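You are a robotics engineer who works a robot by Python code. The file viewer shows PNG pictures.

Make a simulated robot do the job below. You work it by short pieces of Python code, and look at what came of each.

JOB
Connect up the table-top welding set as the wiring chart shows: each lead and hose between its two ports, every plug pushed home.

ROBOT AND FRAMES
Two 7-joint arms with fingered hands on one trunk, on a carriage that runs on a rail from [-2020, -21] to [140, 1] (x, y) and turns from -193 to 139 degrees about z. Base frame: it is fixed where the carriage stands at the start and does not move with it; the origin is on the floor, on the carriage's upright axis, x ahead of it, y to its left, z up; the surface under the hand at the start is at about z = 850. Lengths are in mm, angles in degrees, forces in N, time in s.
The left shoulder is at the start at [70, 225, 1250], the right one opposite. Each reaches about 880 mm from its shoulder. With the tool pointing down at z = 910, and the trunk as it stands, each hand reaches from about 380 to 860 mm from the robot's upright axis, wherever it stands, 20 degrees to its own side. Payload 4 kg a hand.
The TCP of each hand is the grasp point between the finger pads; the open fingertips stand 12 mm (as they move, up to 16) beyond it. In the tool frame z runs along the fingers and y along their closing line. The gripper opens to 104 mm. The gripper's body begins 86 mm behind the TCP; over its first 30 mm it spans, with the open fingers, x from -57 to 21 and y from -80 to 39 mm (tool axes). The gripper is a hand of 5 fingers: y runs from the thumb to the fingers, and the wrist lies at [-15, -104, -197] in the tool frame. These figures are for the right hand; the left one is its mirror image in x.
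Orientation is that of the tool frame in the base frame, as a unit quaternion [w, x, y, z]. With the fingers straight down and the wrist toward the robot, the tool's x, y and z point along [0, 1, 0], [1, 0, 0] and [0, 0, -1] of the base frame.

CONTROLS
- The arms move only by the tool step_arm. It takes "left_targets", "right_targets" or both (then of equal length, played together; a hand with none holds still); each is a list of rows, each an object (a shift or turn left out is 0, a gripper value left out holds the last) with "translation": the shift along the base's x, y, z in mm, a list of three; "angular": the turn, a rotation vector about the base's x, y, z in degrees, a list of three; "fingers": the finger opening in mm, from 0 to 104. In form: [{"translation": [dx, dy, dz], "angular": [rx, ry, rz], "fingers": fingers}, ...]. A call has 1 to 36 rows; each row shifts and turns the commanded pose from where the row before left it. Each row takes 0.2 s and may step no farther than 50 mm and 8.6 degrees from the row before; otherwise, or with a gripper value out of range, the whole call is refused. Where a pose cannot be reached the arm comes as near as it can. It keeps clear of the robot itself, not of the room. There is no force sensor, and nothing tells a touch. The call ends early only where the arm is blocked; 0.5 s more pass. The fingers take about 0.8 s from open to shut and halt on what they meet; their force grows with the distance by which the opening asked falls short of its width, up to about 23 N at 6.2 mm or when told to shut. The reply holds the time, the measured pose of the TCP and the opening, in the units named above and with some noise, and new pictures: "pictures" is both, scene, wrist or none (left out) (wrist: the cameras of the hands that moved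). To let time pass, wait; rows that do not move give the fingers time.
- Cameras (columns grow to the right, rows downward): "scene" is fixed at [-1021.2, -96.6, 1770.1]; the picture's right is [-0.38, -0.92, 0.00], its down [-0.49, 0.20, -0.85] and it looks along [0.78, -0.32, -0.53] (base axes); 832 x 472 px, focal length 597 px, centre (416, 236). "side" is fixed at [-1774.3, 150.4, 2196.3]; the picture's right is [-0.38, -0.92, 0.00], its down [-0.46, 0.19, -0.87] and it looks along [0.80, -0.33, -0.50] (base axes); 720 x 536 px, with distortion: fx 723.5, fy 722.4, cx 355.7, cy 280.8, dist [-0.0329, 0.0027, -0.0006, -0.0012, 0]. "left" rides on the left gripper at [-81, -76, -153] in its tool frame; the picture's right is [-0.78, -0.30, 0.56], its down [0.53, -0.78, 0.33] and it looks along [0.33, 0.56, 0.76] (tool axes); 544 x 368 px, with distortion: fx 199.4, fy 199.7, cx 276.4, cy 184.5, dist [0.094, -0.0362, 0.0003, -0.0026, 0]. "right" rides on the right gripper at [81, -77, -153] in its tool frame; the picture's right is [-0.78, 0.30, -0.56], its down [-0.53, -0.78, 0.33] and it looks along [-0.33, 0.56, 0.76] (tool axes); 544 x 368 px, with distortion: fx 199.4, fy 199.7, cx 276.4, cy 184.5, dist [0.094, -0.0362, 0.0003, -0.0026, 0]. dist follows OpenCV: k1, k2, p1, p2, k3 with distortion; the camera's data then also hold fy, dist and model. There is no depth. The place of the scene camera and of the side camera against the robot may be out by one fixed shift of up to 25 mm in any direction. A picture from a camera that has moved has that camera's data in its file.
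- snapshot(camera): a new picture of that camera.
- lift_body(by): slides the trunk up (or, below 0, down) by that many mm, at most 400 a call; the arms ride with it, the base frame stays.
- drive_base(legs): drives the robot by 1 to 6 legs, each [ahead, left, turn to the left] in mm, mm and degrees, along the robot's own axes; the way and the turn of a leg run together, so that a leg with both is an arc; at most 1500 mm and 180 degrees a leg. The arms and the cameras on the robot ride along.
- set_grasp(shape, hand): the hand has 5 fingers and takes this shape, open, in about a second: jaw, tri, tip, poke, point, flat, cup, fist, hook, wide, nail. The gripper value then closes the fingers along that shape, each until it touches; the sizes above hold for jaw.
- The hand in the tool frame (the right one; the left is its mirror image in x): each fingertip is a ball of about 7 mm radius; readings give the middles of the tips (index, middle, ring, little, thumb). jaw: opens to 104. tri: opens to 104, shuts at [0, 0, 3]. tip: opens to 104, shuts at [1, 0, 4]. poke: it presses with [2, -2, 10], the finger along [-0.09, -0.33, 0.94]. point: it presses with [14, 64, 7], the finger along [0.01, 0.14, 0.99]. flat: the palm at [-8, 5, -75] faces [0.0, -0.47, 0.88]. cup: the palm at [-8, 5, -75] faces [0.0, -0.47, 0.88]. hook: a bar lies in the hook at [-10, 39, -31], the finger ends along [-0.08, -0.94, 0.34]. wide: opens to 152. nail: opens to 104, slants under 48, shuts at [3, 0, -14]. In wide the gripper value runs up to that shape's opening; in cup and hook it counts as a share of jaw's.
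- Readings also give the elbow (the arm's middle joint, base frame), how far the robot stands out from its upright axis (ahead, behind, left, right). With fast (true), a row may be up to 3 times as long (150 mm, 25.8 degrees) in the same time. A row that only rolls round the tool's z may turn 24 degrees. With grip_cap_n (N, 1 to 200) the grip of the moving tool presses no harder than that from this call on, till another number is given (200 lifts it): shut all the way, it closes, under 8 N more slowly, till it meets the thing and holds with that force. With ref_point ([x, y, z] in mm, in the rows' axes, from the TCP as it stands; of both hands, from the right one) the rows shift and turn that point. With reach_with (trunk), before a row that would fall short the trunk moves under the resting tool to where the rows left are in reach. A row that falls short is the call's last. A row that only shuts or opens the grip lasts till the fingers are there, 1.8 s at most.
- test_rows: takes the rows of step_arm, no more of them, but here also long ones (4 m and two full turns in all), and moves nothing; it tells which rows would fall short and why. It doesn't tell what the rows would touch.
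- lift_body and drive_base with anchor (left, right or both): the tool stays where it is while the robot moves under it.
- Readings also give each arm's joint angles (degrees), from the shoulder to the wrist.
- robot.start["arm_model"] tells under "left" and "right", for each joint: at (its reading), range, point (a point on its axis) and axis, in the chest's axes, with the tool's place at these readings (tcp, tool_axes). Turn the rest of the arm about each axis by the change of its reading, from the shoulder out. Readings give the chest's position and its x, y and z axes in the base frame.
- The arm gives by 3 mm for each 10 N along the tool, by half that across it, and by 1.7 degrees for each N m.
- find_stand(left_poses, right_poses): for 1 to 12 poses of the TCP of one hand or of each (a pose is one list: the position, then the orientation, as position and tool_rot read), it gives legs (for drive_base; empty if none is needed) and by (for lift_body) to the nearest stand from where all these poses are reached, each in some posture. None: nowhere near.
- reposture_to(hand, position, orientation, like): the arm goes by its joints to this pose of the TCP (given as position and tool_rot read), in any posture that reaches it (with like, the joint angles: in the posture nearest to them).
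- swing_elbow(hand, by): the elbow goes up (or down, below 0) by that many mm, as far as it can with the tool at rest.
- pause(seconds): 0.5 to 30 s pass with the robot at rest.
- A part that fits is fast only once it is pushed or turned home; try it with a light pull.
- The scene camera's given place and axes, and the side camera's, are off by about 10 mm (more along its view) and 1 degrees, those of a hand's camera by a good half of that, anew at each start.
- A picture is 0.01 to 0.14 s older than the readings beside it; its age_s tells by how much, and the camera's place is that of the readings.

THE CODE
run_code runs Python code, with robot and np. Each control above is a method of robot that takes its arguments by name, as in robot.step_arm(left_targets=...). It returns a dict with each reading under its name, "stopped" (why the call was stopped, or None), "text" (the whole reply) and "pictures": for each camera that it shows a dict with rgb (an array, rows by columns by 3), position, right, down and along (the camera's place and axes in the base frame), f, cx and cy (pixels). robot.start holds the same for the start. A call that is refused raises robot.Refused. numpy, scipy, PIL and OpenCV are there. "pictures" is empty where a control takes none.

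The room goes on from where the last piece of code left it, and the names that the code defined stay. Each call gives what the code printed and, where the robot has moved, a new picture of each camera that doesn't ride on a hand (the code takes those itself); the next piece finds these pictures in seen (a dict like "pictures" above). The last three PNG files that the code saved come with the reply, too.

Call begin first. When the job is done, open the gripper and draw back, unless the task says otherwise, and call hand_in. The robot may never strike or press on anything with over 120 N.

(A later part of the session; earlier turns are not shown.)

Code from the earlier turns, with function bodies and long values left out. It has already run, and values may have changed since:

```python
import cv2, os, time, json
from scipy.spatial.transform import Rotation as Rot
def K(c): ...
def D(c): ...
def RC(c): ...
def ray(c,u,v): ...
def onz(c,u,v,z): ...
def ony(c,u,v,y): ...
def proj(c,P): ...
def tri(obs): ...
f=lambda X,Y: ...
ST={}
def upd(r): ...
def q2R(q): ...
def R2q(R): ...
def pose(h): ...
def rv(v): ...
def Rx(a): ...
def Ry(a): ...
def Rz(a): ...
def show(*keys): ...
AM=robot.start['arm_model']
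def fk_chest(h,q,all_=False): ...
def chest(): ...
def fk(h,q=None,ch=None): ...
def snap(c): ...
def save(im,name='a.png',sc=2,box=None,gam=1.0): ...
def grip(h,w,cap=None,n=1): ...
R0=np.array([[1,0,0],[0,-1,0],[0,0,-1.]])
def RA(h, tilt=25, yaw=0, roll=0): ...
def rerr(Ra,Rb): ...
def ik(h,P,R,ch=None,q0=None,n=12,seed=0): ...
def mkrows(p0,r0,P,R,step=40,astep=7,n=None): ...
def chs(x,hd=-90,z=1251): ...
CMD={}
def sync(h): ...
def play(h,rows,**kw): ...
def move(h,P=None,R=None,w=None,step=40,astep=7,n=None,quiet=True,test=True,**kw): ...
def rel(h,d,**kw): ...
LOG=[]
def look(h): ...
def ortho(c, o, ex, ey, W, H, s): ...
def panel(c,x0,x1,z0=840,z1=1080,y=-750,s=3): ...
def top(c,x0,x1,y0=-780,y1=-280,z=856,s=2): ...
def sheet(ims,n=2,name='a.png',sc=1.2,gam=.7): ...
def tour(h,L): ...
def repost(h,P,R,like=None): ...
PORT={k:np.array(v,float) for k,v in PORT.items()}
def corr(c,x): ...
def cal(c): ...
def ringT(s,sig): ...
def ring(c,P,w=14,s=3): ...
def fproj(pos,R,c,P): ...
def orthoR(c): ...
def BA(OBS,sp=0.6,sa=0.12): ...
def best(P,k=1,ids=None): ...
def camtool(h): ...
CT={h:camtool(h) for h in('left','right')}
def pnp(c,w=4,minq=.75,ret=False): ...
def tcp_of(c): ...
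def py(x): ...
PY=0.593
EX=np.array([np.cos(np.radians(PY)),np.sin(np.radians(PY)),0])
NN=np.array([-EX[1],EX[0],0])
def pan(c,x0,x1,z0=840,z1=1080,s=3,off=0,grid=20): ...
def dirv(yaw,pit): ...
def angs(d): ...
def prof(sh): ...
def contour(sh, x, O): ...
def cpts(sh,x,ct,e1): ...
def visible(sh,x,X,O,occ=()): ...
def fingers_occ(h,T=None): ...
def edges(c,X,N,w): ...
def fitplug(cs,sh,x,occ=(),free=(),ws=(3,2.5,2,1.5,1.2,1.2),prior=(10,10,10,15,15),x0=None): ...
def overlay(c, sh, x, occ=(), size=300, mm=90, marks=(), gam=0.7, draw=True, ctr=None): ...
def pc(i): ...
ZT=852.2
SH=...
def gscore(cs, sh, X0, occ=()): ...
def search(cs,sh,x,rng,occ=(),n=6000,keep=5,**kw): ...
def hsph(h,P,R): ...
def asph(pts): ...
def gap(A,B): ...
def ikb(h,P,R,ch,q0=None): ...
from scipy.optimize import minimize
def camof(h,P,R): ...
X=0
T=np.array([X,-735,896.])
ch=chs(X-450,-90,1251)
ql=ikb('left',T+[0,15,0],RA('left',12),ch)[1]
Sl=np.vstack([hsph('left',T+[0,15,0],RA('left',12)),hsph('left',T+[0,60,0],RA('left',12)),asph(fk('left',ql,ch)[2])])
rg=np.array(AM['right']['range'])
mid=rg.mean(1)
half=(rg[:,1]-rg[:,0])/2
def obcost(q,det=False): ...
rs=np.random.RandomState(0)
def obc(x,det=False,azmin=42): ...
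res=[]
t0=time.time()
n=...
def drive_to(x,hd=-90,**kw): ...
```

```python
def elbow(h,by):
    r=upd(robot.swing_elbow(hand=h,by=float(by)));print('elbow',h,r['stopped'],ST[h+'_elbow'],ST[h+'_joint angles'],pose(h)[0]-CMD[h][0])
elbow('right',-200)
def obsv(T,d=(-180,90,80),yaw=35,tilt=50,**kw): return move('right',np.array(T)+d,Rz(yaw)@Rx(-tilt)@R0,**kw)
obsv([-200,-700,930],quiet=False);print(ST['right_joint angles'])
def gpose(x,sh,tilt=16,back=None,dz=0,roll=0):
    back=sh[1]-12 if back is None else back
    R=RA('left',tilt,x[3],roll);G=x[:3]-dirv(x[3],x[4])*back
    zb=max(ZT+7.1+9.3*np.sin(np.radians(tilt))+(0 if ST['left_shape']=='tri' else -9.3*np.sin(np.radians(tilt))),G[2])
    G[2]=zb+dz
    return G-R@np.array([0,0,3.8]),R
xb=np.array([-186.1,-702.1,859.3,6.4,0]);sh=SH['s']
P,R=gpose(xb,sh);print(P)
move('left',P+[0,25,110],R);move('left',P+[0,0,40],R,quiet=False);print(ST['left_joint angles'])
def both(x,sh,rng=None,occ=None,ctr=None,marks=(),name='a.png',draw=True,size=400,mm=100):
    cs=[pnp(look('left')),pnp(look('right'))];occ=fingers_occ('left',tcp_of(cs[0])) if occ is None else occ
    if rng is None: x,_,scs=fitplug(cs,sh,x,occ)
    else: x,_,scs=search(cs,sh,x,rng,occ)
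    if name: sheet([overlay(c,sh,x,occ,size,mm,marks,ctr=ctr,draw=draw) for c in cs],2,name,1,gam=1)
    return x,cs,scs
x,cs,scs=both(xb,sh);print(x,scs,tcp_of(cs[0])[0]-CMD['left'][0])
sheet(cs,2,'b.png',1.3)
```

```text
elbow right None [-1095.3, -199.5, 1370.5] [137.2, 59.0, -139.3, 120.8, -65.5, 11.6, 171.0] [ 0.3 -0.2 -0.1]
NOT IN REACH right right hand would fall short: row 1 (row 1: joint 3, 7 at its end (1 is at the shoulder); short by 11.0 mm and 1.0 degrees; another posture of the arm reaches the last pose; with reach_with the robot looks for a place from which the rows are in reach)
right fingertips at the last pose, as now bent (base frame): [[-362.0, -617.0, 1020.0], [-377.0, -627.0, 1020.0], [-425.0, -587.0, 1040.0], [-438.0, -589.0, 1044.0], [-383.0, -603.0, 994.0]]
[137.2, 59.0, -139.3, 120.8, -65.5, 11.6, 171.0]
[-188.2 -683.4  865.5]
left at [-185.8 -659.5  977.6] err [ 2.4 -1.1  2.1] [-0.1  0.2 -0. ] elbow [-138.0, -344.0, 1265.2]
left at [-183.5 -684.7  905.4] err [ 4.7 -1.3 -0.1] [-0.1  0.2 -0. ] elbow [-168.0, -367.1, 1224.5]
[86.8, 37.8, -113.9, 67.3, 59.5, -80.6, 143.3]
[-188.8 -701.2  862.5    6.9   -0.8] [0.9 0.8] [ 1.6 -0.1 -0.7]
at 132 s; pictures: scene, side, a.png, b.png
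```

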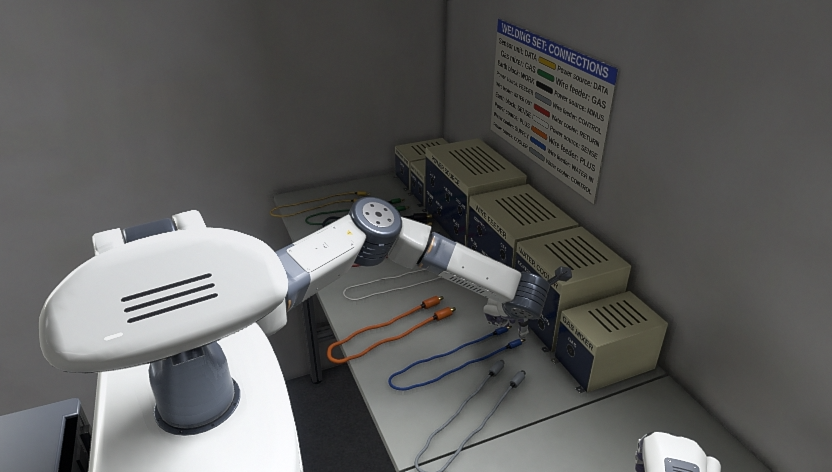

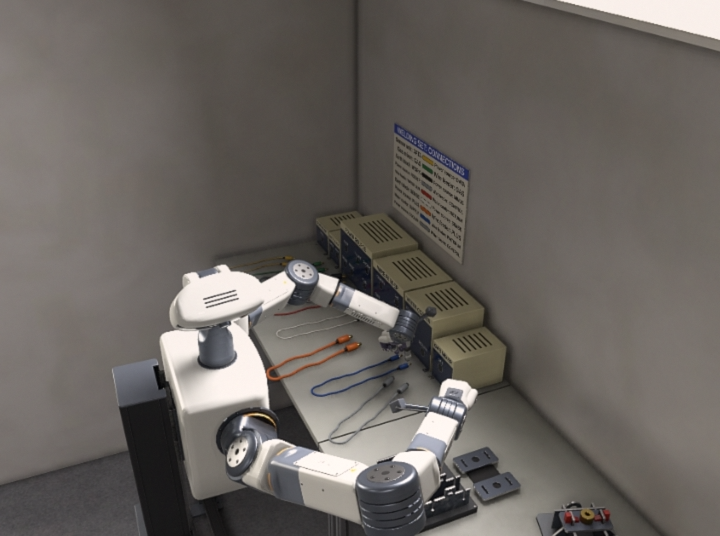

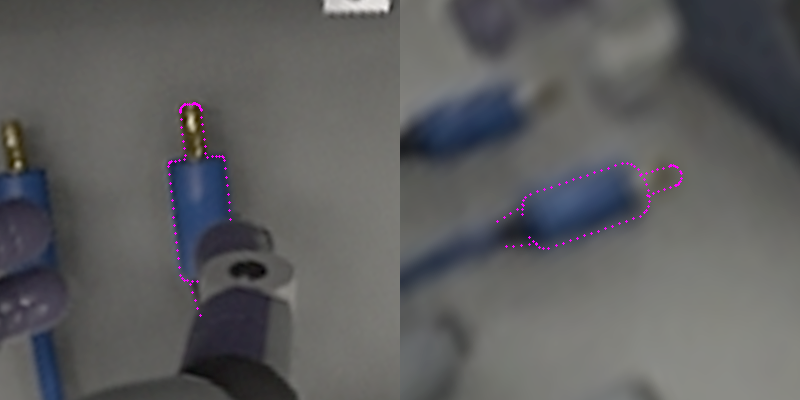

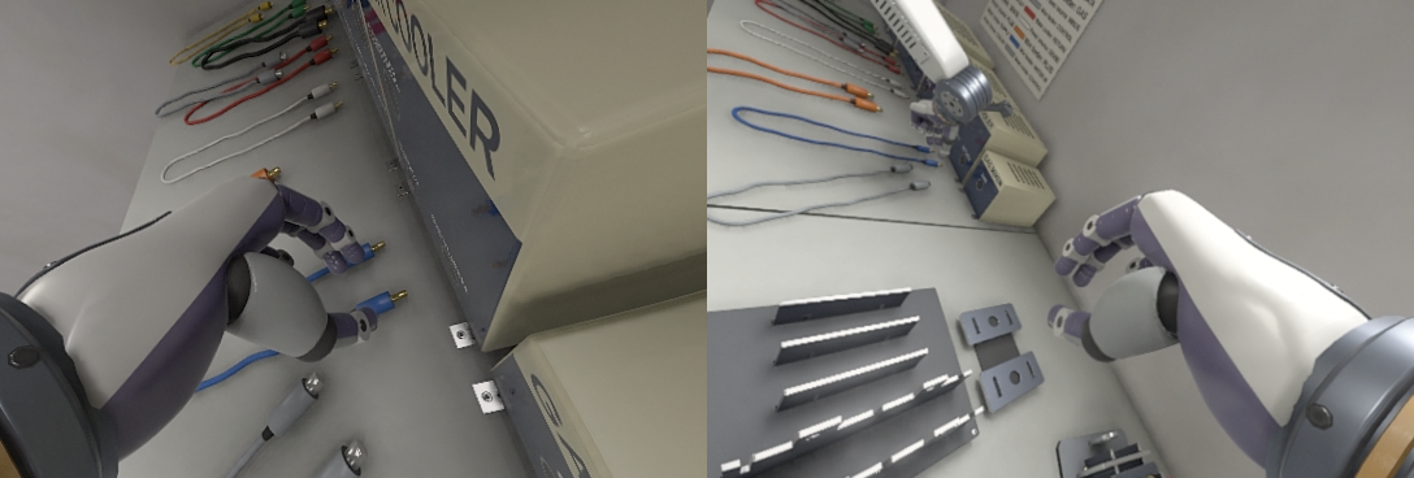

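```python
Ro=Rz(35)@Rx(-50)@R0
for P in([-600,-540,1170],[-380,-610,1000],[-290,-645,976]):
    print(P)
    for o in ik('right',np.array(P,float),Ro,n=10): print('  ',o)
```

```text
[-600, -540, 1170]
   (13, array([ 51.7,  40.2, -53.7, 131.5,  11.6, -49.3,  53.1]), array([-1018.4,  -285.1,  1087.6]))
   (13, array([ 83.2,  48.1, -88.7, 131.5,  -1.5, -47. ,  86.9]), array([-1051.6,  -305.2,  1217.7]))
   (13, array([ 30.1,  17.6, -27.2, 131.5,  21.8, -58.6,  16.3]), array([-904.4, -247.8,  971.8]))
   (0, array([  42.5,   33.6,  -43. ,  131.4, -164. ,   51.8, -140. ]), array([-987.9, -273.7, 1041.3]))
[-380, -610, 1000]
   (26, array([ 45.7,   3.2, -70.9,  86.3, -28.9, -37. ,  71.2]), array([-812.4, -318.8, 1012.4]))
[-290, -645, 976]
   (9, array([ 50.6, -14. , -73.7,  57.9, -41.6, -30.2,  87.1]), array([-711.7, -327.9, 1043.4]))
at 132 s; pictures: none, as the robot has not moved
```

```python
repost('right',[-640,-560,1200],Ro,[60,40,-60,128,8,-48,60])
obsv([-230,-700,920],quiet=False);print(ST['right_joint angles'])
x,cs,scs=both(xb,sh);print(x,scs,tcp_of(cs[0])[0]-CMD['left'][0],pnp(LOG[-1],ret=True)[1:])
sheet(cs,2,'b.png',1.3)
```

```text
None [-639.3 -559.9 1200. ] [77.2, 54.0, -75.7, 129.1, 10.8, -38.7, 74.2] [-1075.9, -274.4, 1202.9]
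right at [-407.  -609.1  999.4] err [ 3.   0.9 -0.6] [0.  0.2 0.2] elbow [-851.3, -348.0, 1050.4]
[53.8, 9.7, -81.0, 90.1, -28.9, -40.7, 83.6]
[-187.2 -701.5  860.     6.9   -1. ] [0.9 0.9] [ 1.4  0.2 -0.8] (1, array([-0.1, -0.2,  0.3, -0. , -0. , -0. ]))
at 138 s; pictures: scene, side, a.png, b.png
```

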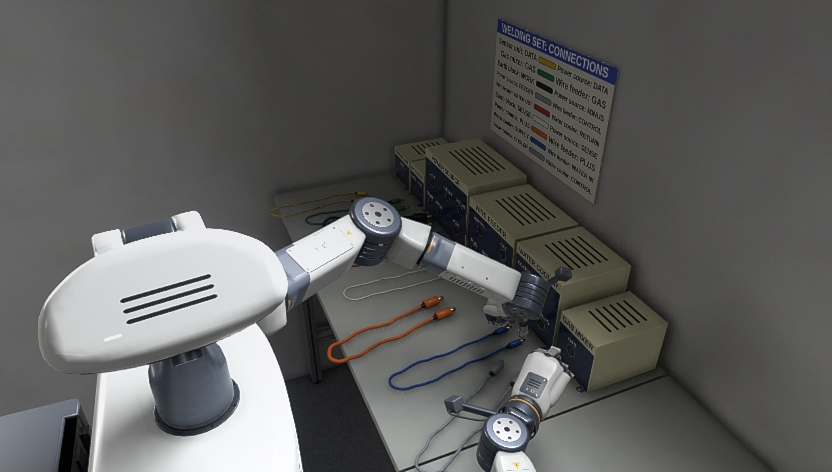

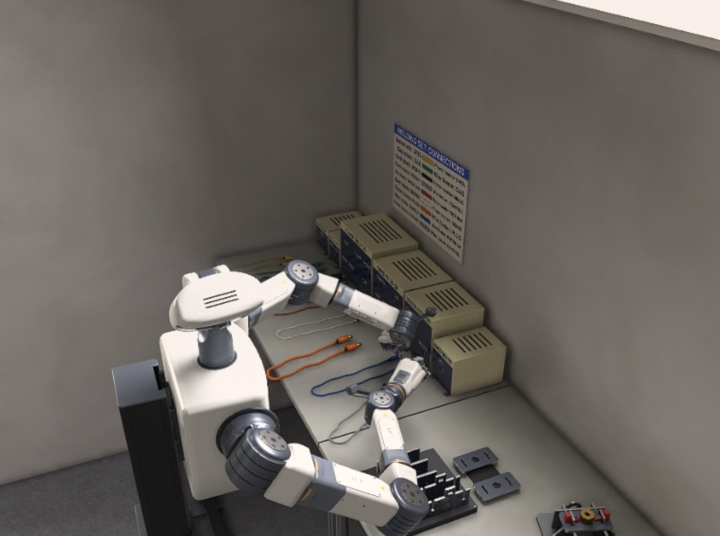

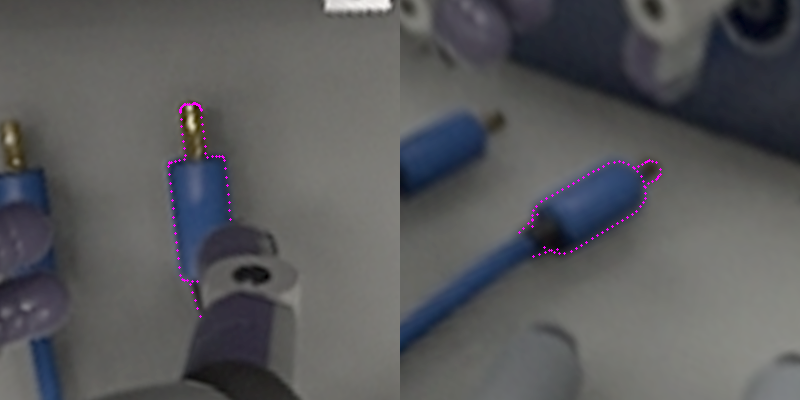

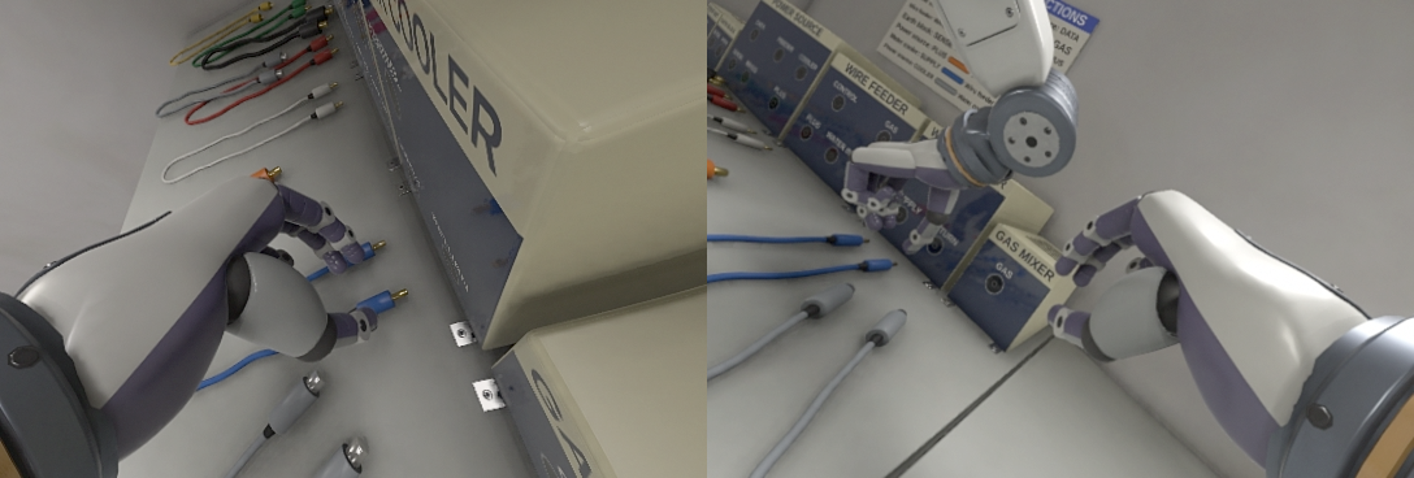

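```python
def est(h='left'):
    c=cal(look(h));p,R=tcp_of(c);LOG.pop()
    return .6*p+.4*pose(h)[0]
def goto(P,R=None,tol=.8,it=3,h='left',step=40,**kw):
    # commanded offset is carried along, then corrected from the readings
    P=np.array(P,float);e=est(h)-CMD[h][0]
    if not move(h,P-e,R,step=step,**kw): return False
    for i in range(it):
        e=est(h)-P
        if np.abs(e).max()<tol: break
        move(h,CMD[h][0]-e*.8,test=False)
    return est(h)-P
xb=np.array([-186.6,-701.8,859.3,6.6,0]);P,R=gpose(xb,sh)
print(goto(P+[0,0,12],R));print(goto(P,step=6,it=2))
x,cs,scs=both(xb,sh);print(x,scs,tcp_of(cs[0])[0]-P,ST['left_fingertips'])
def tipsw(T=None):
    p,R=T or pose('left');return np.array(ST['left_fingertips'])[[0,1,4]]@R.T+p
print(tipsw(tcp_of(cs[0])))
```

```text
left at [-187.5 -685.4  879.3] err [ 3.3 -2.4  2.3] [-0.1  0.2  0.4] elbow [-175.0, -369.6, 1208.9]
left at [-188.3 -681.5  877.4] err [ 3.4 -0.1  1.4] [-0.1  0.2  0.4] elbow [-173.9, -369.4, 1207.6]
left at [-188.5 -683.   876.6] err [3.9 0.4 1.1] [-0.1  0.2  0.4] elbow [-176.8, -369.8, 1206.1]
[-1.9 -1.  -1. ]
[ 0.8  0.1 -0.3]
[-186.  -700.9  860.7    4.9    3.9] [0.9 0.8] [ 0.8  1.1 -1. ] [[-8.4, 22.9, 4.6], [9.6, 23.2, 5.1], [23.9, -7.0, -54.9], [35.9, -7.6, -62.0], [0.6, -24.6, 3.0]]
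[[-164.1 -688.4  862.4]
 [-165.9 -671.3  856.9]
 [-212.3 -685.2  861.6]]
at 142 s; pictures: scene, side, a.png
```

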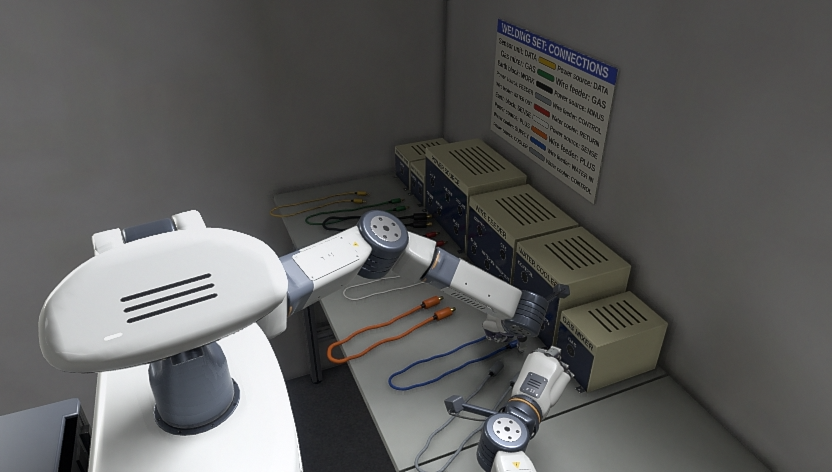

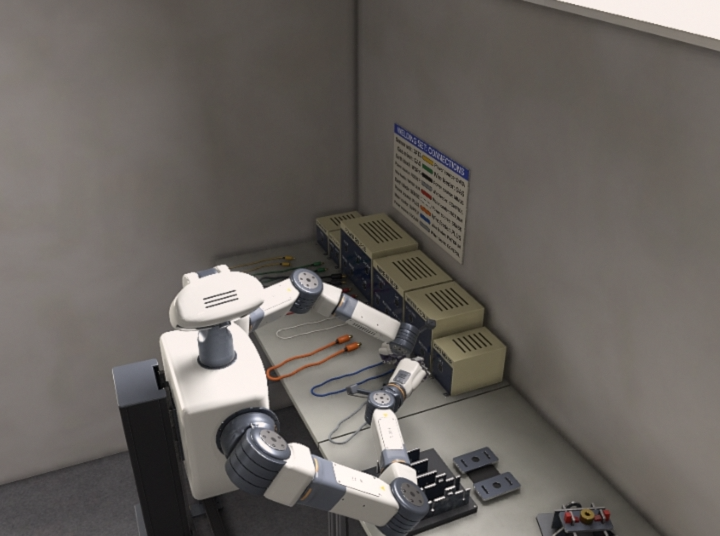

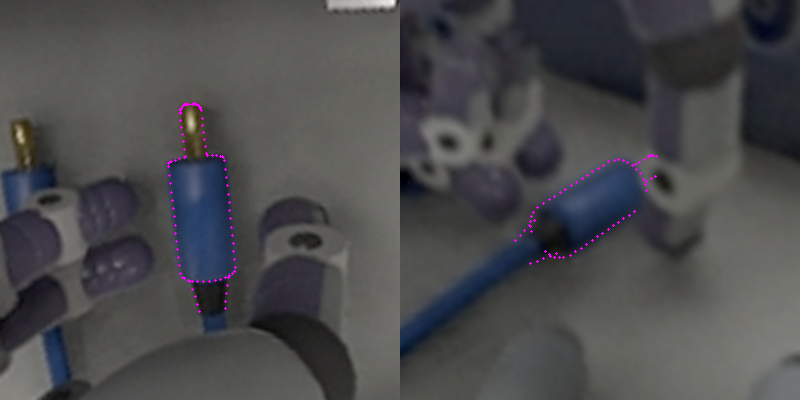

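```python
def tw(x,T0,T1):
    # carry plug pose x from tool pose T0 to T1
    R=T1[1]@T0[1].T;return np.r_[T1[0]+R@(x[:3]-T0[0]),angs(R@dirv(*x[3:5]))]
r=grip('left',0,cap=200);print(r['left_width'],r['left_fingertips'])
x,cs,scs=both(xb,sh,name='b.png');print(x,scs);T0=tcp_of(cs[0])
rel('left',[0,0,25],step=8);print(ST['left_width'],ST['left_fingertips'])
x,cs,scs=both(tw(x,T0,pose('left')),sh,rng=[3,3,4,8,12]);print(x,scs)
```

```text
5.9 [[-9.1, 7.6, 3.9], [9.3, 9.9, 3.8], [25.4, -7.5, -56.6], [37.2, -7.4, -62.6], [-0.7, -12.3, 3.0]]
[-188.6 -702.6  859.1    7.2   -1.2] [0.8 0.7]
left at [-186.8 -684.5  890.7] err [ 4.  -0.6  0.6] [-0.1  0.2  0.1] elbow [-176.7, -367.5, 1216.2]
0.2 [[-9.2, 2.1, 4.3], [8.5, 3.6, 4.5], [25.4, -7.5, -56.6], [37.3, -8.1, -62.2], [0.4, -4.8, 2.3]]
[-185.7 -699.6  886.2    1.6   -9.5] [0.2 0.7]
at 145 s; pictures: scene, side, b.png, a.png
```

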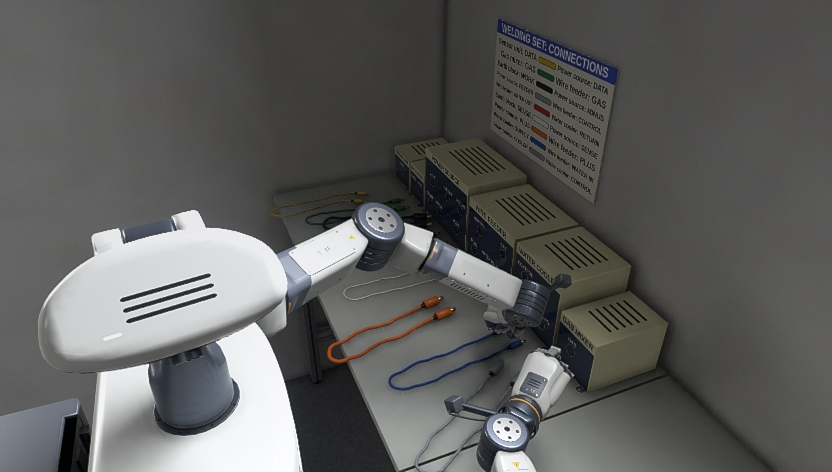

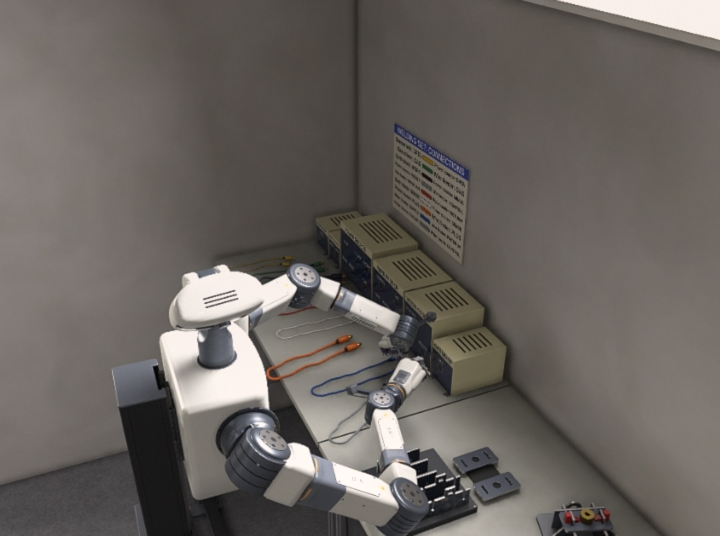

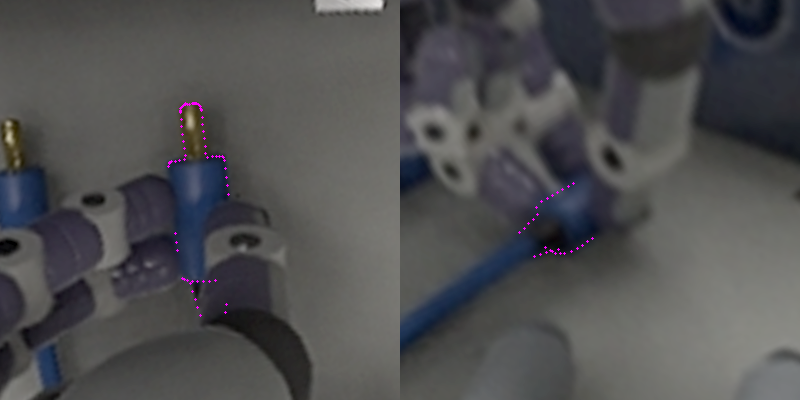

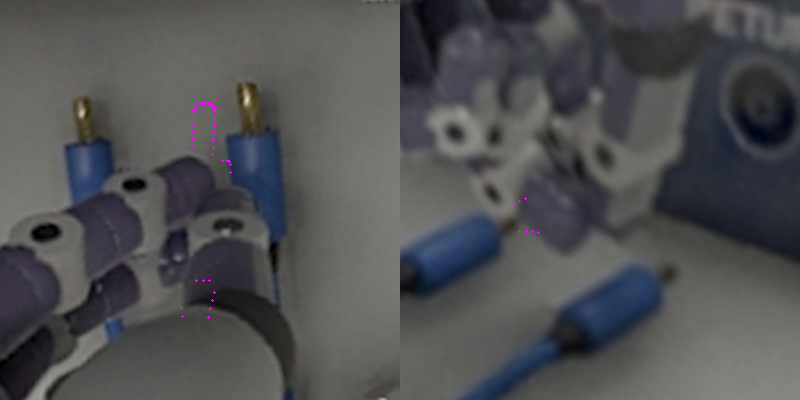

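```python
L=[c for c in LOG if c['hand']=='left'][-3:]
for c in L:
    p,R=tcp_of(cal(c));print(c['id'],'cam',p,'read',c['tcp'][0],'cmd',c['cmd'][0],rerr(R,c['cmd'][1]));print(np.array(c['tips'])[[0,1,4]]@R.T+p)
def circ(c,im_ctr,pts,rad=7,size=500,mm=70):
    im=overlay(c,sh,xb,size=size,mm=mm,ctr=im_ctr,draw=False,marks=pts,gam=.6)
    C=np.array(im_ctr,float);v=C-c['position'];v/=np.linalg.norm(v);up=np.array([0,0,1.]) if abs(v[2])<.7 else np.array([0,-1.,0]);ex=np.cross(v,up);ex/=np.linalg.norm(ex);ey=np.cross(v,ex);s=size/mm;o=C-ex*mm/2-ey*mm/2
    for X in pts:
        r=X-c['position'];k=((C-c['position'])@v)/(r@v);Q=c['position']+r*k;cv2.circle(im,(int((Q-o)@ex*s),int((Q-o)@ey*s)),int(rad*k*s),(0,255,255),1)
    return im
t=[]
for c in L[:2]:
    p,R=tcp_of(cal(c));tp=np.array(c['tips'])[[0,1,4]]@R.T+p
    t+=[circ(cal(c),[-188,-684,862],tp),circ(pnp(LOG[c['id']+1]),[-188,-684,862],tp)]
sheet(t,2,'a.png',1,gam=1)
```

```text
41 cam [-188.  -681.9  864.6] read [-188.1 -684.5  866.2] cmd [-190.8 -683.9  865.1] [0.1 0.2 0.4]
[[-164.1 -688.4  862.4]
 [-165.9 -671.3  856.9]
 [-212.3 -685.2  861.6]]
43 cam [-187.7 -683.   865.2] read [-187.9 -683.8  866.6] cmd [-190.8 -683.9  865.1] [-0.1  0.1  0.3]
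[[-179.  -691.9  863.9]
 [-178.9 -674.   858.9]
 [-199.8 -686.   862.5]]
45 cam [-189.2 -683.9  890.7] read [-186.8 -684.5  890.7] cmd [-190.8 -683.9  890.1] [-0.1  0.3  0.3]
[[-185.9 -693.6  889.1]
 [-186.4 -676.6  884. ]
 [-193.9 -684.7  888.4]]
at 145 s; pictures: a.png
```

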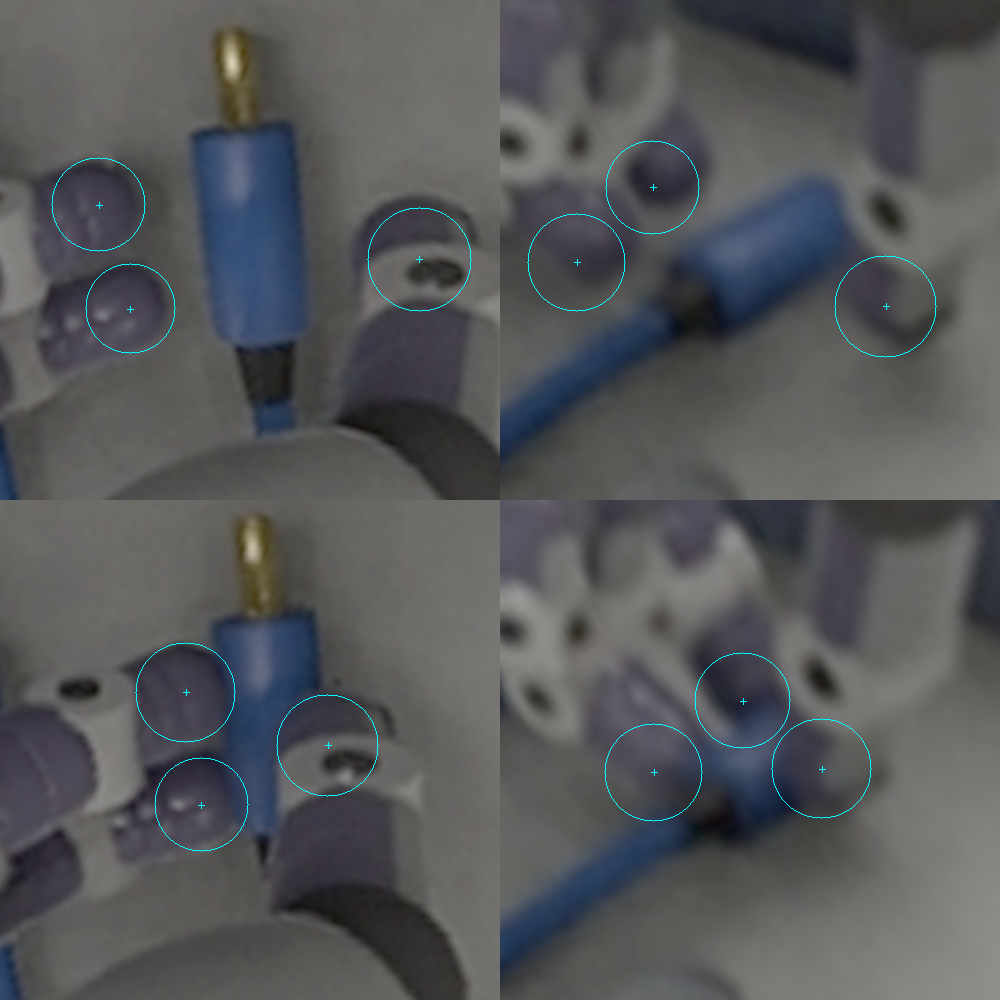

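```python
grip('left',30)
xb=np.array([-187,-702.3,859.3,6.8,0]);x,cs,scs=both(xb,sh,name=None);print(x,scs)
P,R=gpose(xb,sh);P+=[0,-1,0]
goto(P+[0,0,3],step=8,it=2)
for i in range(9):
    rel('left',[0,0,-1],test=False);c=look('left');p,_=tcp_of(cal(c));print(round(CMD['left'][0][2],1),'cam',p,'read',pose('left')[0],'fk',fk('left')[0][2].round(1),np.array(ST['left_fingertips'])[[0,1,4]].tolist())
cr=pnp(look('right'));sheet([circ(cal(c),[-188,-684,862],tipsw(tcp_of(cal(c)))),circ(cr,[-188,-684,862],tipsw(tcp_of(cal(c))))],2,'a.png',1,gam=1)
```

```text
[-188.6 -702.8  859.3    7.6   -0.1] [0.9 0.9]
868.3 cam [-189.  -682.1  866.5] read [-189.6 -683.   867.3] fk 868.1 [[-8.3, 21.6, 4.4], [8.8, 21.4, 3.4], [0.6, -22.6, 3.4]]
867.3 cam [-189.8 -684.3  868. ] read [-188.9 -684.9  868.2] fk 868.8 [[-8.3, 21.6, 4.4], [8.8, 21.4, 3.4], [0.6, -22.6, 3.4]]
866.3 cam [-191.2 -683.8  865.8] read [-189.4 -684.6  866.6] fk 867.1 [[-8.3, 21.6, 4.4], [8.8, 21.4, 3.4], [0.6, -22.6, 3.4]]
865.3 cam [-191.2 -683.9  865.9] read [-189.4 -684.7  866.6] fk 867.1 [[-8.3, 21.6, 4.4], [8.8, 21.4, 3.4], [0.6, -22.6, 3.4]]
864.3 cam [-189.9 -685.1  865.1] read [-188.8 -684.4  865.6] fk 866.5 [[-8.3, 21.6, 4.4], [8.8, 21.4, 3.4], [0.6, -22.6, 3.4]]
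863.3 cam [-189.9 -684.9  864.7] read [-188.8 -684.3  865.1] fk 865.6 [[-8.3, 21.6, 4.4], [8.8, 21.4, 3.4], [0.6, -22.6, 3.4]]
862.3 cam [-189.2 -683.8  863.2] read [-189.8 -684.7  865. ] fk 865.9 [[-8.3, 21.6, 4.4], [8.8, 21.4, 3.4], [0.6, -22.6, 3.4]]
left at [-189.3 -684.3  865.1] err [1.6 0.5 3.8] [-0.1 -0.   0.3] elbow [-184.7, -368.6, 1196.9]
861.3 cam [-190.1 -682.9  864.3] read [-189.3 -684.3  865.1] fk 866.1 [[-8.3, 21.6, 4.4], [7.9, 20.7, 4.3], [0.6, -22.6, 3.4]]
left at [-188.5 -684.3  865.7] err [2.4 0.5 5.4] [-0.  -0.1  0.3] elbow [-182.5, -371.2, 1198.0]
860.3 cam [-189.3 -683.6  863.9] read [-188.5 -684.3  865.7] fk 865.1 [[-8.3, 21.6, 4.4], [9.3, 22.1, 3.1], [0.6, -22.6, 3.4]]
at 152 s; pictures: scene, side, a.png
```

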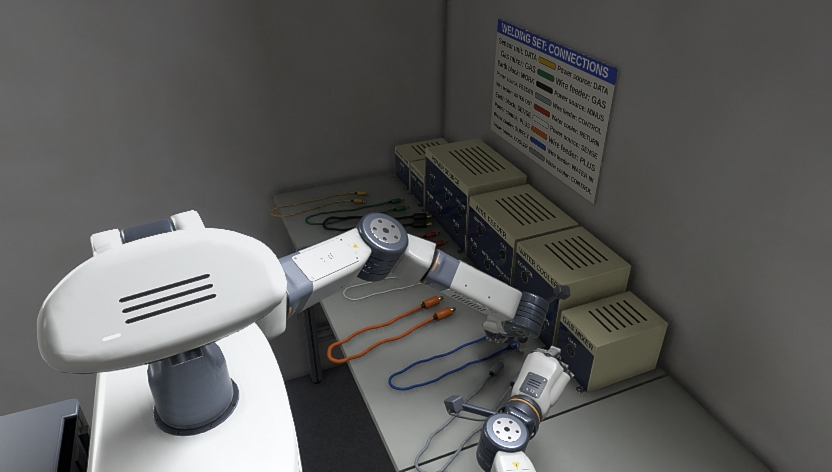

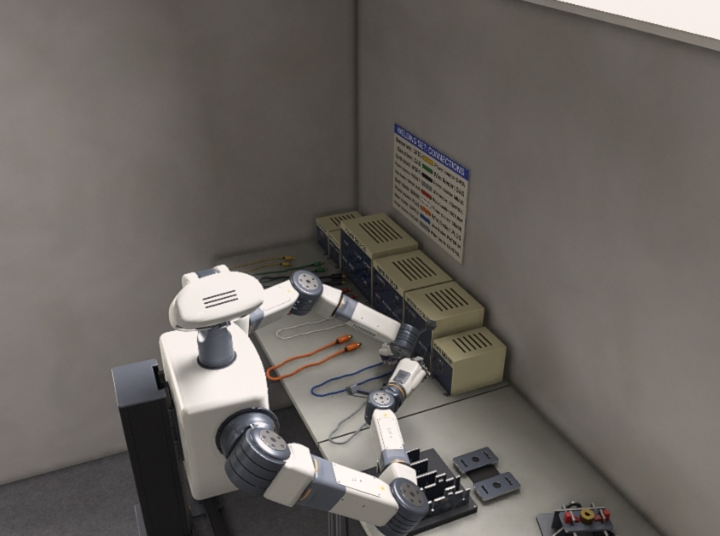

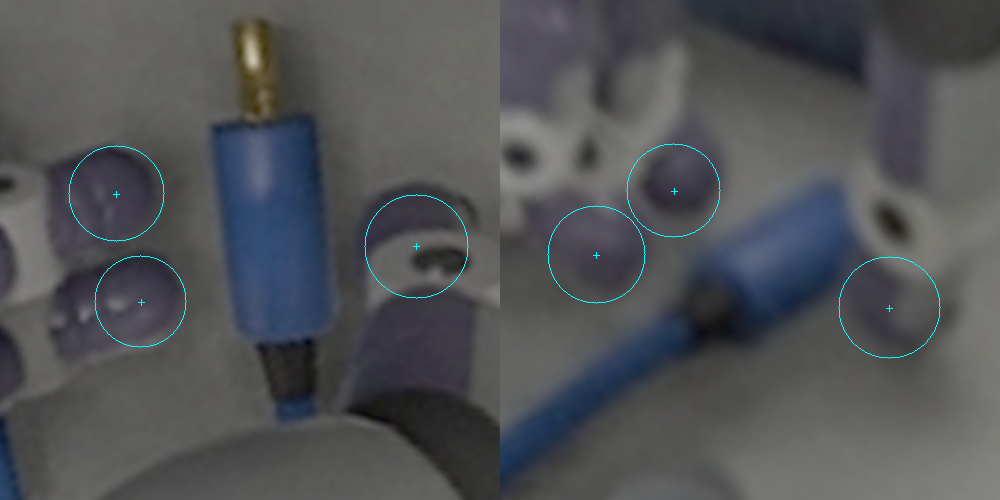

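```python
def tp3(): return np.array(ST['left_fingertips'])[[0,1,4]].tolist()
rel('left',[0,0,3],test=False)
r=grip('left',0,cap=5);print(r['left_width'],tp3(),pose('left')[0])
for i in range(3):
    rel('left',[0,0,5],test=False);print(ST['left_width'],tp3(),pose('left')[0])
cs=[cal(look('left')),pnp(look('right'))];tp=tipsw(tcp_of(cs[0]));sheet([circ(c,tp.mean(0),tp) for c in cs],2,'a.png',1,gam=1)
```

```text
9.2 [[-9.5, 10.4, 3.4], [8.3, 11.1, 3.6], [-0.2, -13.1, 2.7]] [-187.6 -684.5  865. ]
left at [-187.5 -685.4  868.2] err [ 3.4 -0.6 -0.1] [-0.1  0.1  0.3] elbow [-182.3, -372.0, 1205.9]
7.9 [[-9.5, 10.4, 3.4], [9.0, 10.6, 4.2], [-0.2, -13.1, 2.7]] [-187.5 -685.4  868.2]
left at [-187.2 -684.6  874. ] err [3.7 0.2 0.7] [-0.1 -0.   0.3] elbow [-176.1, -370.4, 1205.4]
7.9 [[-9.5, 10.4, 3.4], [9.0, 10.6, 4.2], [-0.2, -13.1, 2.7]] [-187.2 -684.6  874. ]
left at [-188.2 -682.7  878.2] err [ 2.7  2.1 -0.1] [-0.2 -0.1  0.3] elbow [-174.3, -370.2, 1208.0]
7.9 [[-9.5, 10.4, 3.4], [9.0, 10.6, 4.2], [-0.2, -13.1, 2.7]] [-188.2 -682.7  878.2]
at 157 s; pictures: scene, side, a.png
```

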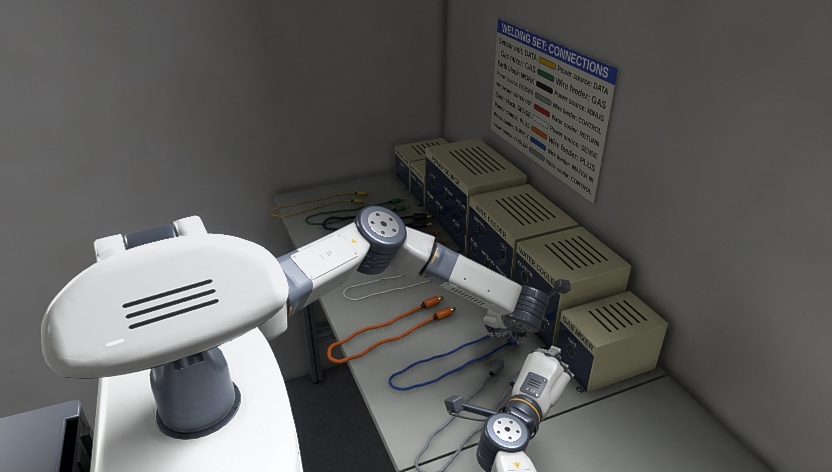

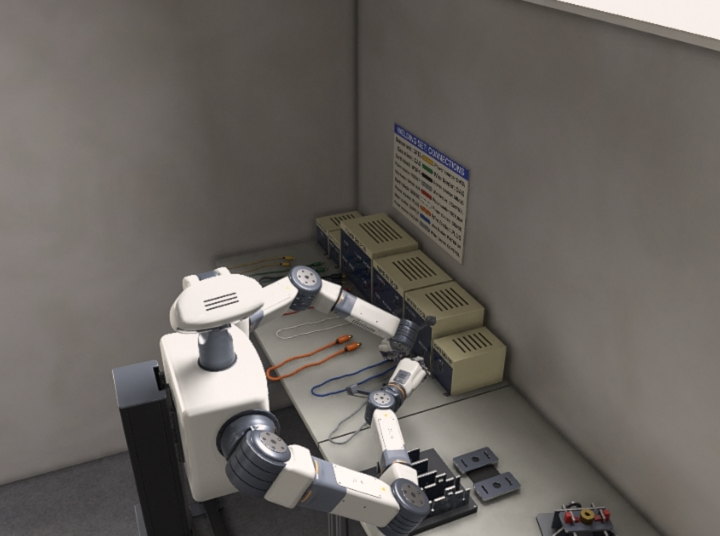

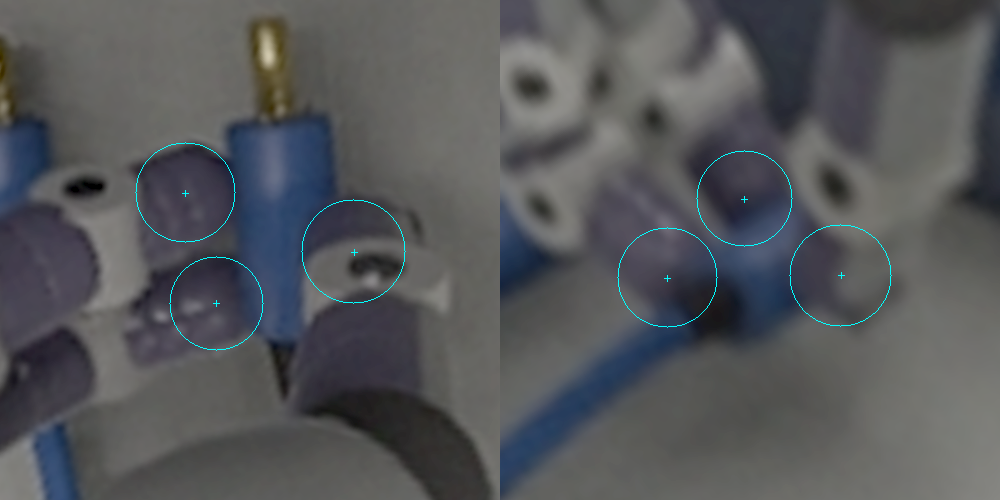

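```python
T=np.array([0,-735,896.]);ch=chs(-420,-90,1248)
ql=ikb('left',T+[0,15,0],RA('left',12),ch)[1];Sl=np.vstack([hsph('left',T+[0,15,0],RA('left',12)),hsph('left',T+[0,60,0],RA('left',12)),asph(fk('left',ql,ch)[2])])
def obcost(q,det=False):
    P,R,pts=fk('right',q,ch);S=np.vstack([hsph('right',P,R),asph(pts)]);cp,cr=camof('right',P,R)
    d=cp-T;dist=np.linalg.norm(d);az=np.degrees(np.arctan2(-d[0],d[1]));el=np.degrees(np.arcsin(d[2]/dist))
    v=(T-cp)@cr;v2=(T+[0,0,1]-cp)@cr;pj=lambda v:np.array([276+212*v[0]/max(v[2],20),184+212*v[1]/max(v[2],20)]);uv=pj(v);mmpx=1/np.linalg.norm(pj(v2)-uv)
    h=lambda x:max(0,x)
    pen=h(925-(S[:,2]-S[:,3]).min())+h(-680-(S[:,1]-S[:,3]).min())+h(35-gap(S,Sl))+h(uv[0]-200)+h(60-uv[0])+h(55-uv[1])+h(uv[1]-310)+3*h(55-az)+3*h(az-66)+3*h(el-20)+np.maximum(0,np.abs(q-mid)-half+18).sum()+h(1020-pts[3][2])*.3+h(q[5]+22)+h(-v[2])
    if det: return dict(P=P-T,dist=round(dist),mmpx=round(mmpx,2),az=round(az),el=round(el),uv=uv,pen=round(pen,1),q=q,elbow=pts[3],rv=rerr(R,np.eye(3)),R=R)
    return min(mmpx,4)*30+pen
rs=np.random.RandomState(1);res=[];t0=time.time()
while time.time()-t0<40:
    q=np.array([60,5,-80,70,-40,-35,50.])+rs.randn(7)*[12,8,20,15,40,10,50]
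    o=minimize(obcost,q,method='SLSQP',options=dict(maxiter=80,eps=1e-3));res.append((o.fun,o.x))
res.sort(key=lambda a:a[0]);OB=[]
for f_,q in res[:30]:
    d=obcost(q,True)
    if all(np.linalg.norm(rerr(d['R'],e['R']))>15 for e in OB):
        OB.append(dict(d));R=d.pop('R');print(len(OB)-1,round(f_),d,np.round(R.T,2).tolist())
    if len(OB)>4:break
```

```text
0 23 {'P': array([-213.3,  117. ,  202. ]), 'dist': 379, 'mmpx': np.float64(0.76), 'az': 56, 'el': 10, 'uv': array([60.1, 55. ]), 'pen': np.float64(0.0), 'q': array([  55.7,    7.9,  -80. ,   78.9, -105.9,  -23.9,   69. ]), 'elbow': array([-672.2, -352.3, 1059.4]), 'rv': array([ 48.5,  58.3, -48.5])} [[0.29, -0.19, -0.94], [0.89, 0.42, 0.19], [0.36, -0.89, 0.29]]
1 23 {'P': array([-226.3,   75.4,  206.5]), 'dist': 378, 'mmpx': np.float64(0.78), 'az': 56, 'el': 14, 'uv': array([60. , 55.9]), 'pen': np.float64(0.0), 'q': array([ 63.4,   8. , -85.1,  77.5, -78.3, -26.9,  65.4]), 'elbow': array([-672.7, -374.3, 1097.7]), 'rv': array([ 64.6,  59.6, -41.3])} [[0.37, 0.04, -0.93], [0.88, 0.3, 0.37], [0.29, -0.95, 0.08]]
2 25 {'P': array([-200.4,  165.4,  199.5]), 'dist': 393, 'mmpx': np.float64(0.85), 'az': 60, 'el': 10, 'uv': array([62.8, 55. ]), 'pen': np.float64(0.0), 'q': array([  64.3,   11.2,  -92.4,   81.3, -121.9,  -26.4,   71.9]), 'elbow': array([-691.3, -373.8, 1101.1]), 'rv': array([ 22.1,  61.1, -56.2])} [[0.13, -0.48, -0.87], [0.82, 0.54, -0.18], [0.55, -0.69, 0.47]]
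at 157 s; pictures: none, as the robot has not moved
```

```python
ROB=rv([60,60,-43]);DOB=np.array([-230,105,206.])
def watch(port,d=(0,0,0),**kw): return move('right',PORT[port]+DOB+d,ROB,**kw)
def inhand(x,T=None):
    p,R=T or pose('left');return R.T@(x[:3]-p),R.T@dirv(*x[3:5])
def fromhand(G,T=None):
    p,R=T or pose('left');return np.r_[p+R@G[0],angs(R@G[1])]
def tip(x,sh): return x[:3]+dirv(*x[3:5])*sh[3]
def off(x,sh,port):
    d=tip(x,sh)-PORT[port];return np.array([d@EX,d@NN,d[2],x[3]-PY,x[4]])
x,cs,scs=both(np.array([-188.5,-702,873,7,0]),sh,rng=[3,3,3,6,8],name=None);G=inhand(x,tcp_of(cs[0]));print(x,scs,G)
port='WC_SUPPLY'
rel('left',[0,0,22],step=10)
move('left',PORT[port]+NN*(15+14+18)+[-2,0,5],RA('left',16,PY),step=15,astep=3)
print(ST['left_width'],tp3())
watch(port,quiet=False);print(ST['right_joint angles'])
x,cs,scs=both(fromhand(G),sh,rng=[3,3,4,6,10],marks=[PORT[port]]);print(x,scs,off(x,sh,port),pnp(LOG[-1],ret=True)[1:])
sheet(cs,2,'b.png',1.3)
```

```text
[-190.8 -702.2  874.2    6.3    1. ] [0.8 0.7] (array([-17.4,  -3.2,   8.8]), array([-1. , -0. ,  0.3]))
left at [-188.7 -681.5  902.1] err [2.2 3.3 1.8] [-0.1 -0.   0.3] elbow [-170.8, -368.3, 1226.7]
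7.0 [[-9.0, 7.9, 3.5], [8.5, 10.1, 3.9], [-0.2, -13.1, 2.7]]
right at [-337.9 -647.2 1099.8] err [ 0.2 -1.1 -2.7] [-0.  -0.3 -0.4] elbow [-789.9, -391.8, 1132.1]
[70.5, -0.8, -98.1, 70.9, -74.9, -36.0, 68.4]
[-111.4 -720.4  896.2    1.5   -0.2] [0.8 0.8] [-2.7 16.9 -0.4  0.9 -0.2] (3, array([-0.7, -0.2,  0.6, -0. ,  0. , -0. ]))
at 162 s; pictures: scene, side, a.png, b.png
```

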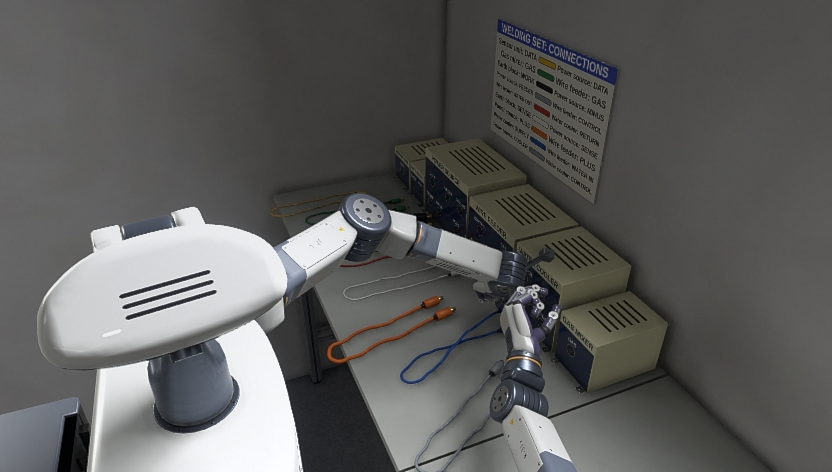

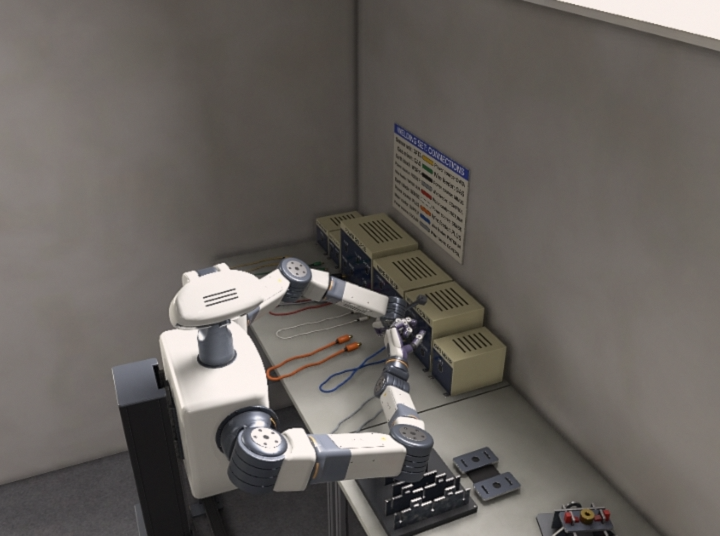

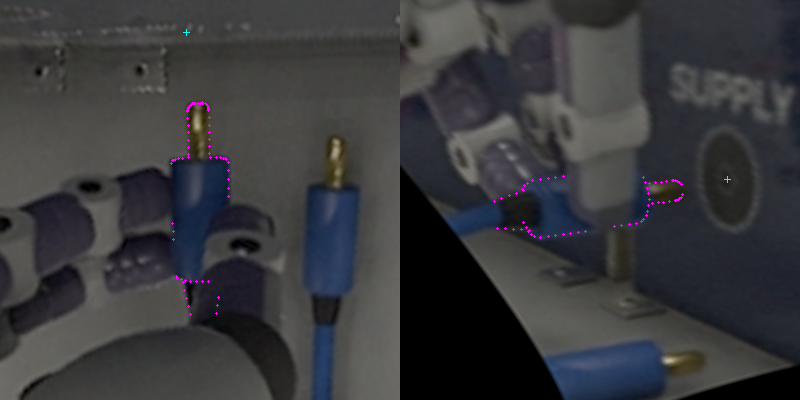

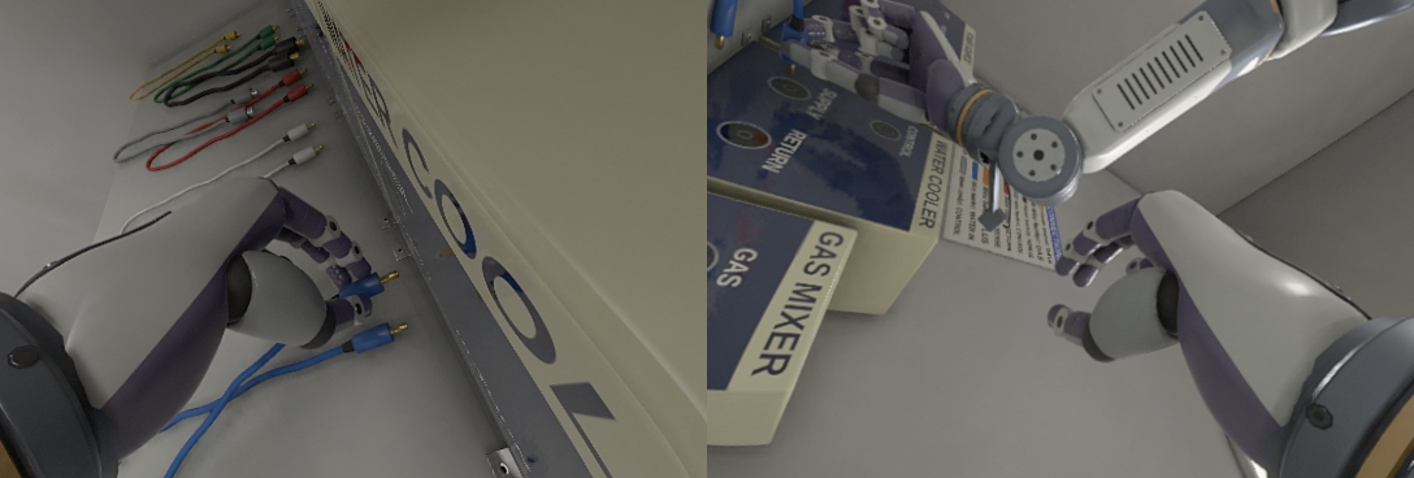

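```python
watch('WC_SUPPLY',d=(-130,40,0))
rel('left',[0,25,10],step=15)
move('left',[-190,-655,900],RA('left',16,5),step=15,astep=3)
move('left',[-190,-655,870],step=10)
for cap in(5,9,14,20):
    r=grip('left',0,cap=cap,n=3);c=cal(look('left'));x,_,scs=fitplug([c],sh,fromhand(G,tcp_of(c)),fingers_occ('left',tcp_of(c)),prior=(3,3,1,8,3));print(cap,r['left_width'],tp3(),inhand(x,tcp_of(c)),scs)
    if r['left_width']<3:break
x,cs,scs=both(fromhand(G),sh,rng=[3,3,5,6,10]);print(x,scs)
```

```text
left at [-185.1 -653.3  899.3] err [ 4.9  1.7 -0.7] [-0.   0.3  0.3] elbow [-148.1, -349.6, 1231.0]
left at [-187.5 -652.6  870.4] err [2.5 2.4 0.4] [0.  0.2 0.1] elbow [-151.2, -353.2, 1212.0]
5 6.5 [[-9.0, 8.2, 3.9], [8.7, 10.2, 4.2], [-0.2, -13.1, 2.7]] (array([-15.6,  -1.9,  12.2]), array([-1. , -0. ,  0.3])) [0.9]
9 3.2 [[-8.4, 2.5, 3.6], [7.6, 7.7, 3.1], [0.3, -7.3, 2.1]] (array([-14.8,  -1.5,  13.9]), array([-1. ,  0.1,  0.2])) [0.9]
14 3.8 [[-8.4, 2.5, 3.6], [7.6, 7.7, 3.1], [-0.8, -7.8, 2.3]] (array([-16.4,  -3.8,   9. ]), array([-1. ,  0. ,  0.2])) [0.9]
20 3.8 [[-8.4, 2.5, 3.6], [7.6, 7.7, 3.1], [-0.8, -7.8, 2.3]] (array([-16.5,  -3.7,   9. ]), array([-1. ,  0. ,  0.2])) [0.9]
[-186.5 -670.2  859.1   11.     1. ] [0.9 0.4]
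at 171 s; pictures: scene, side, a.png
```

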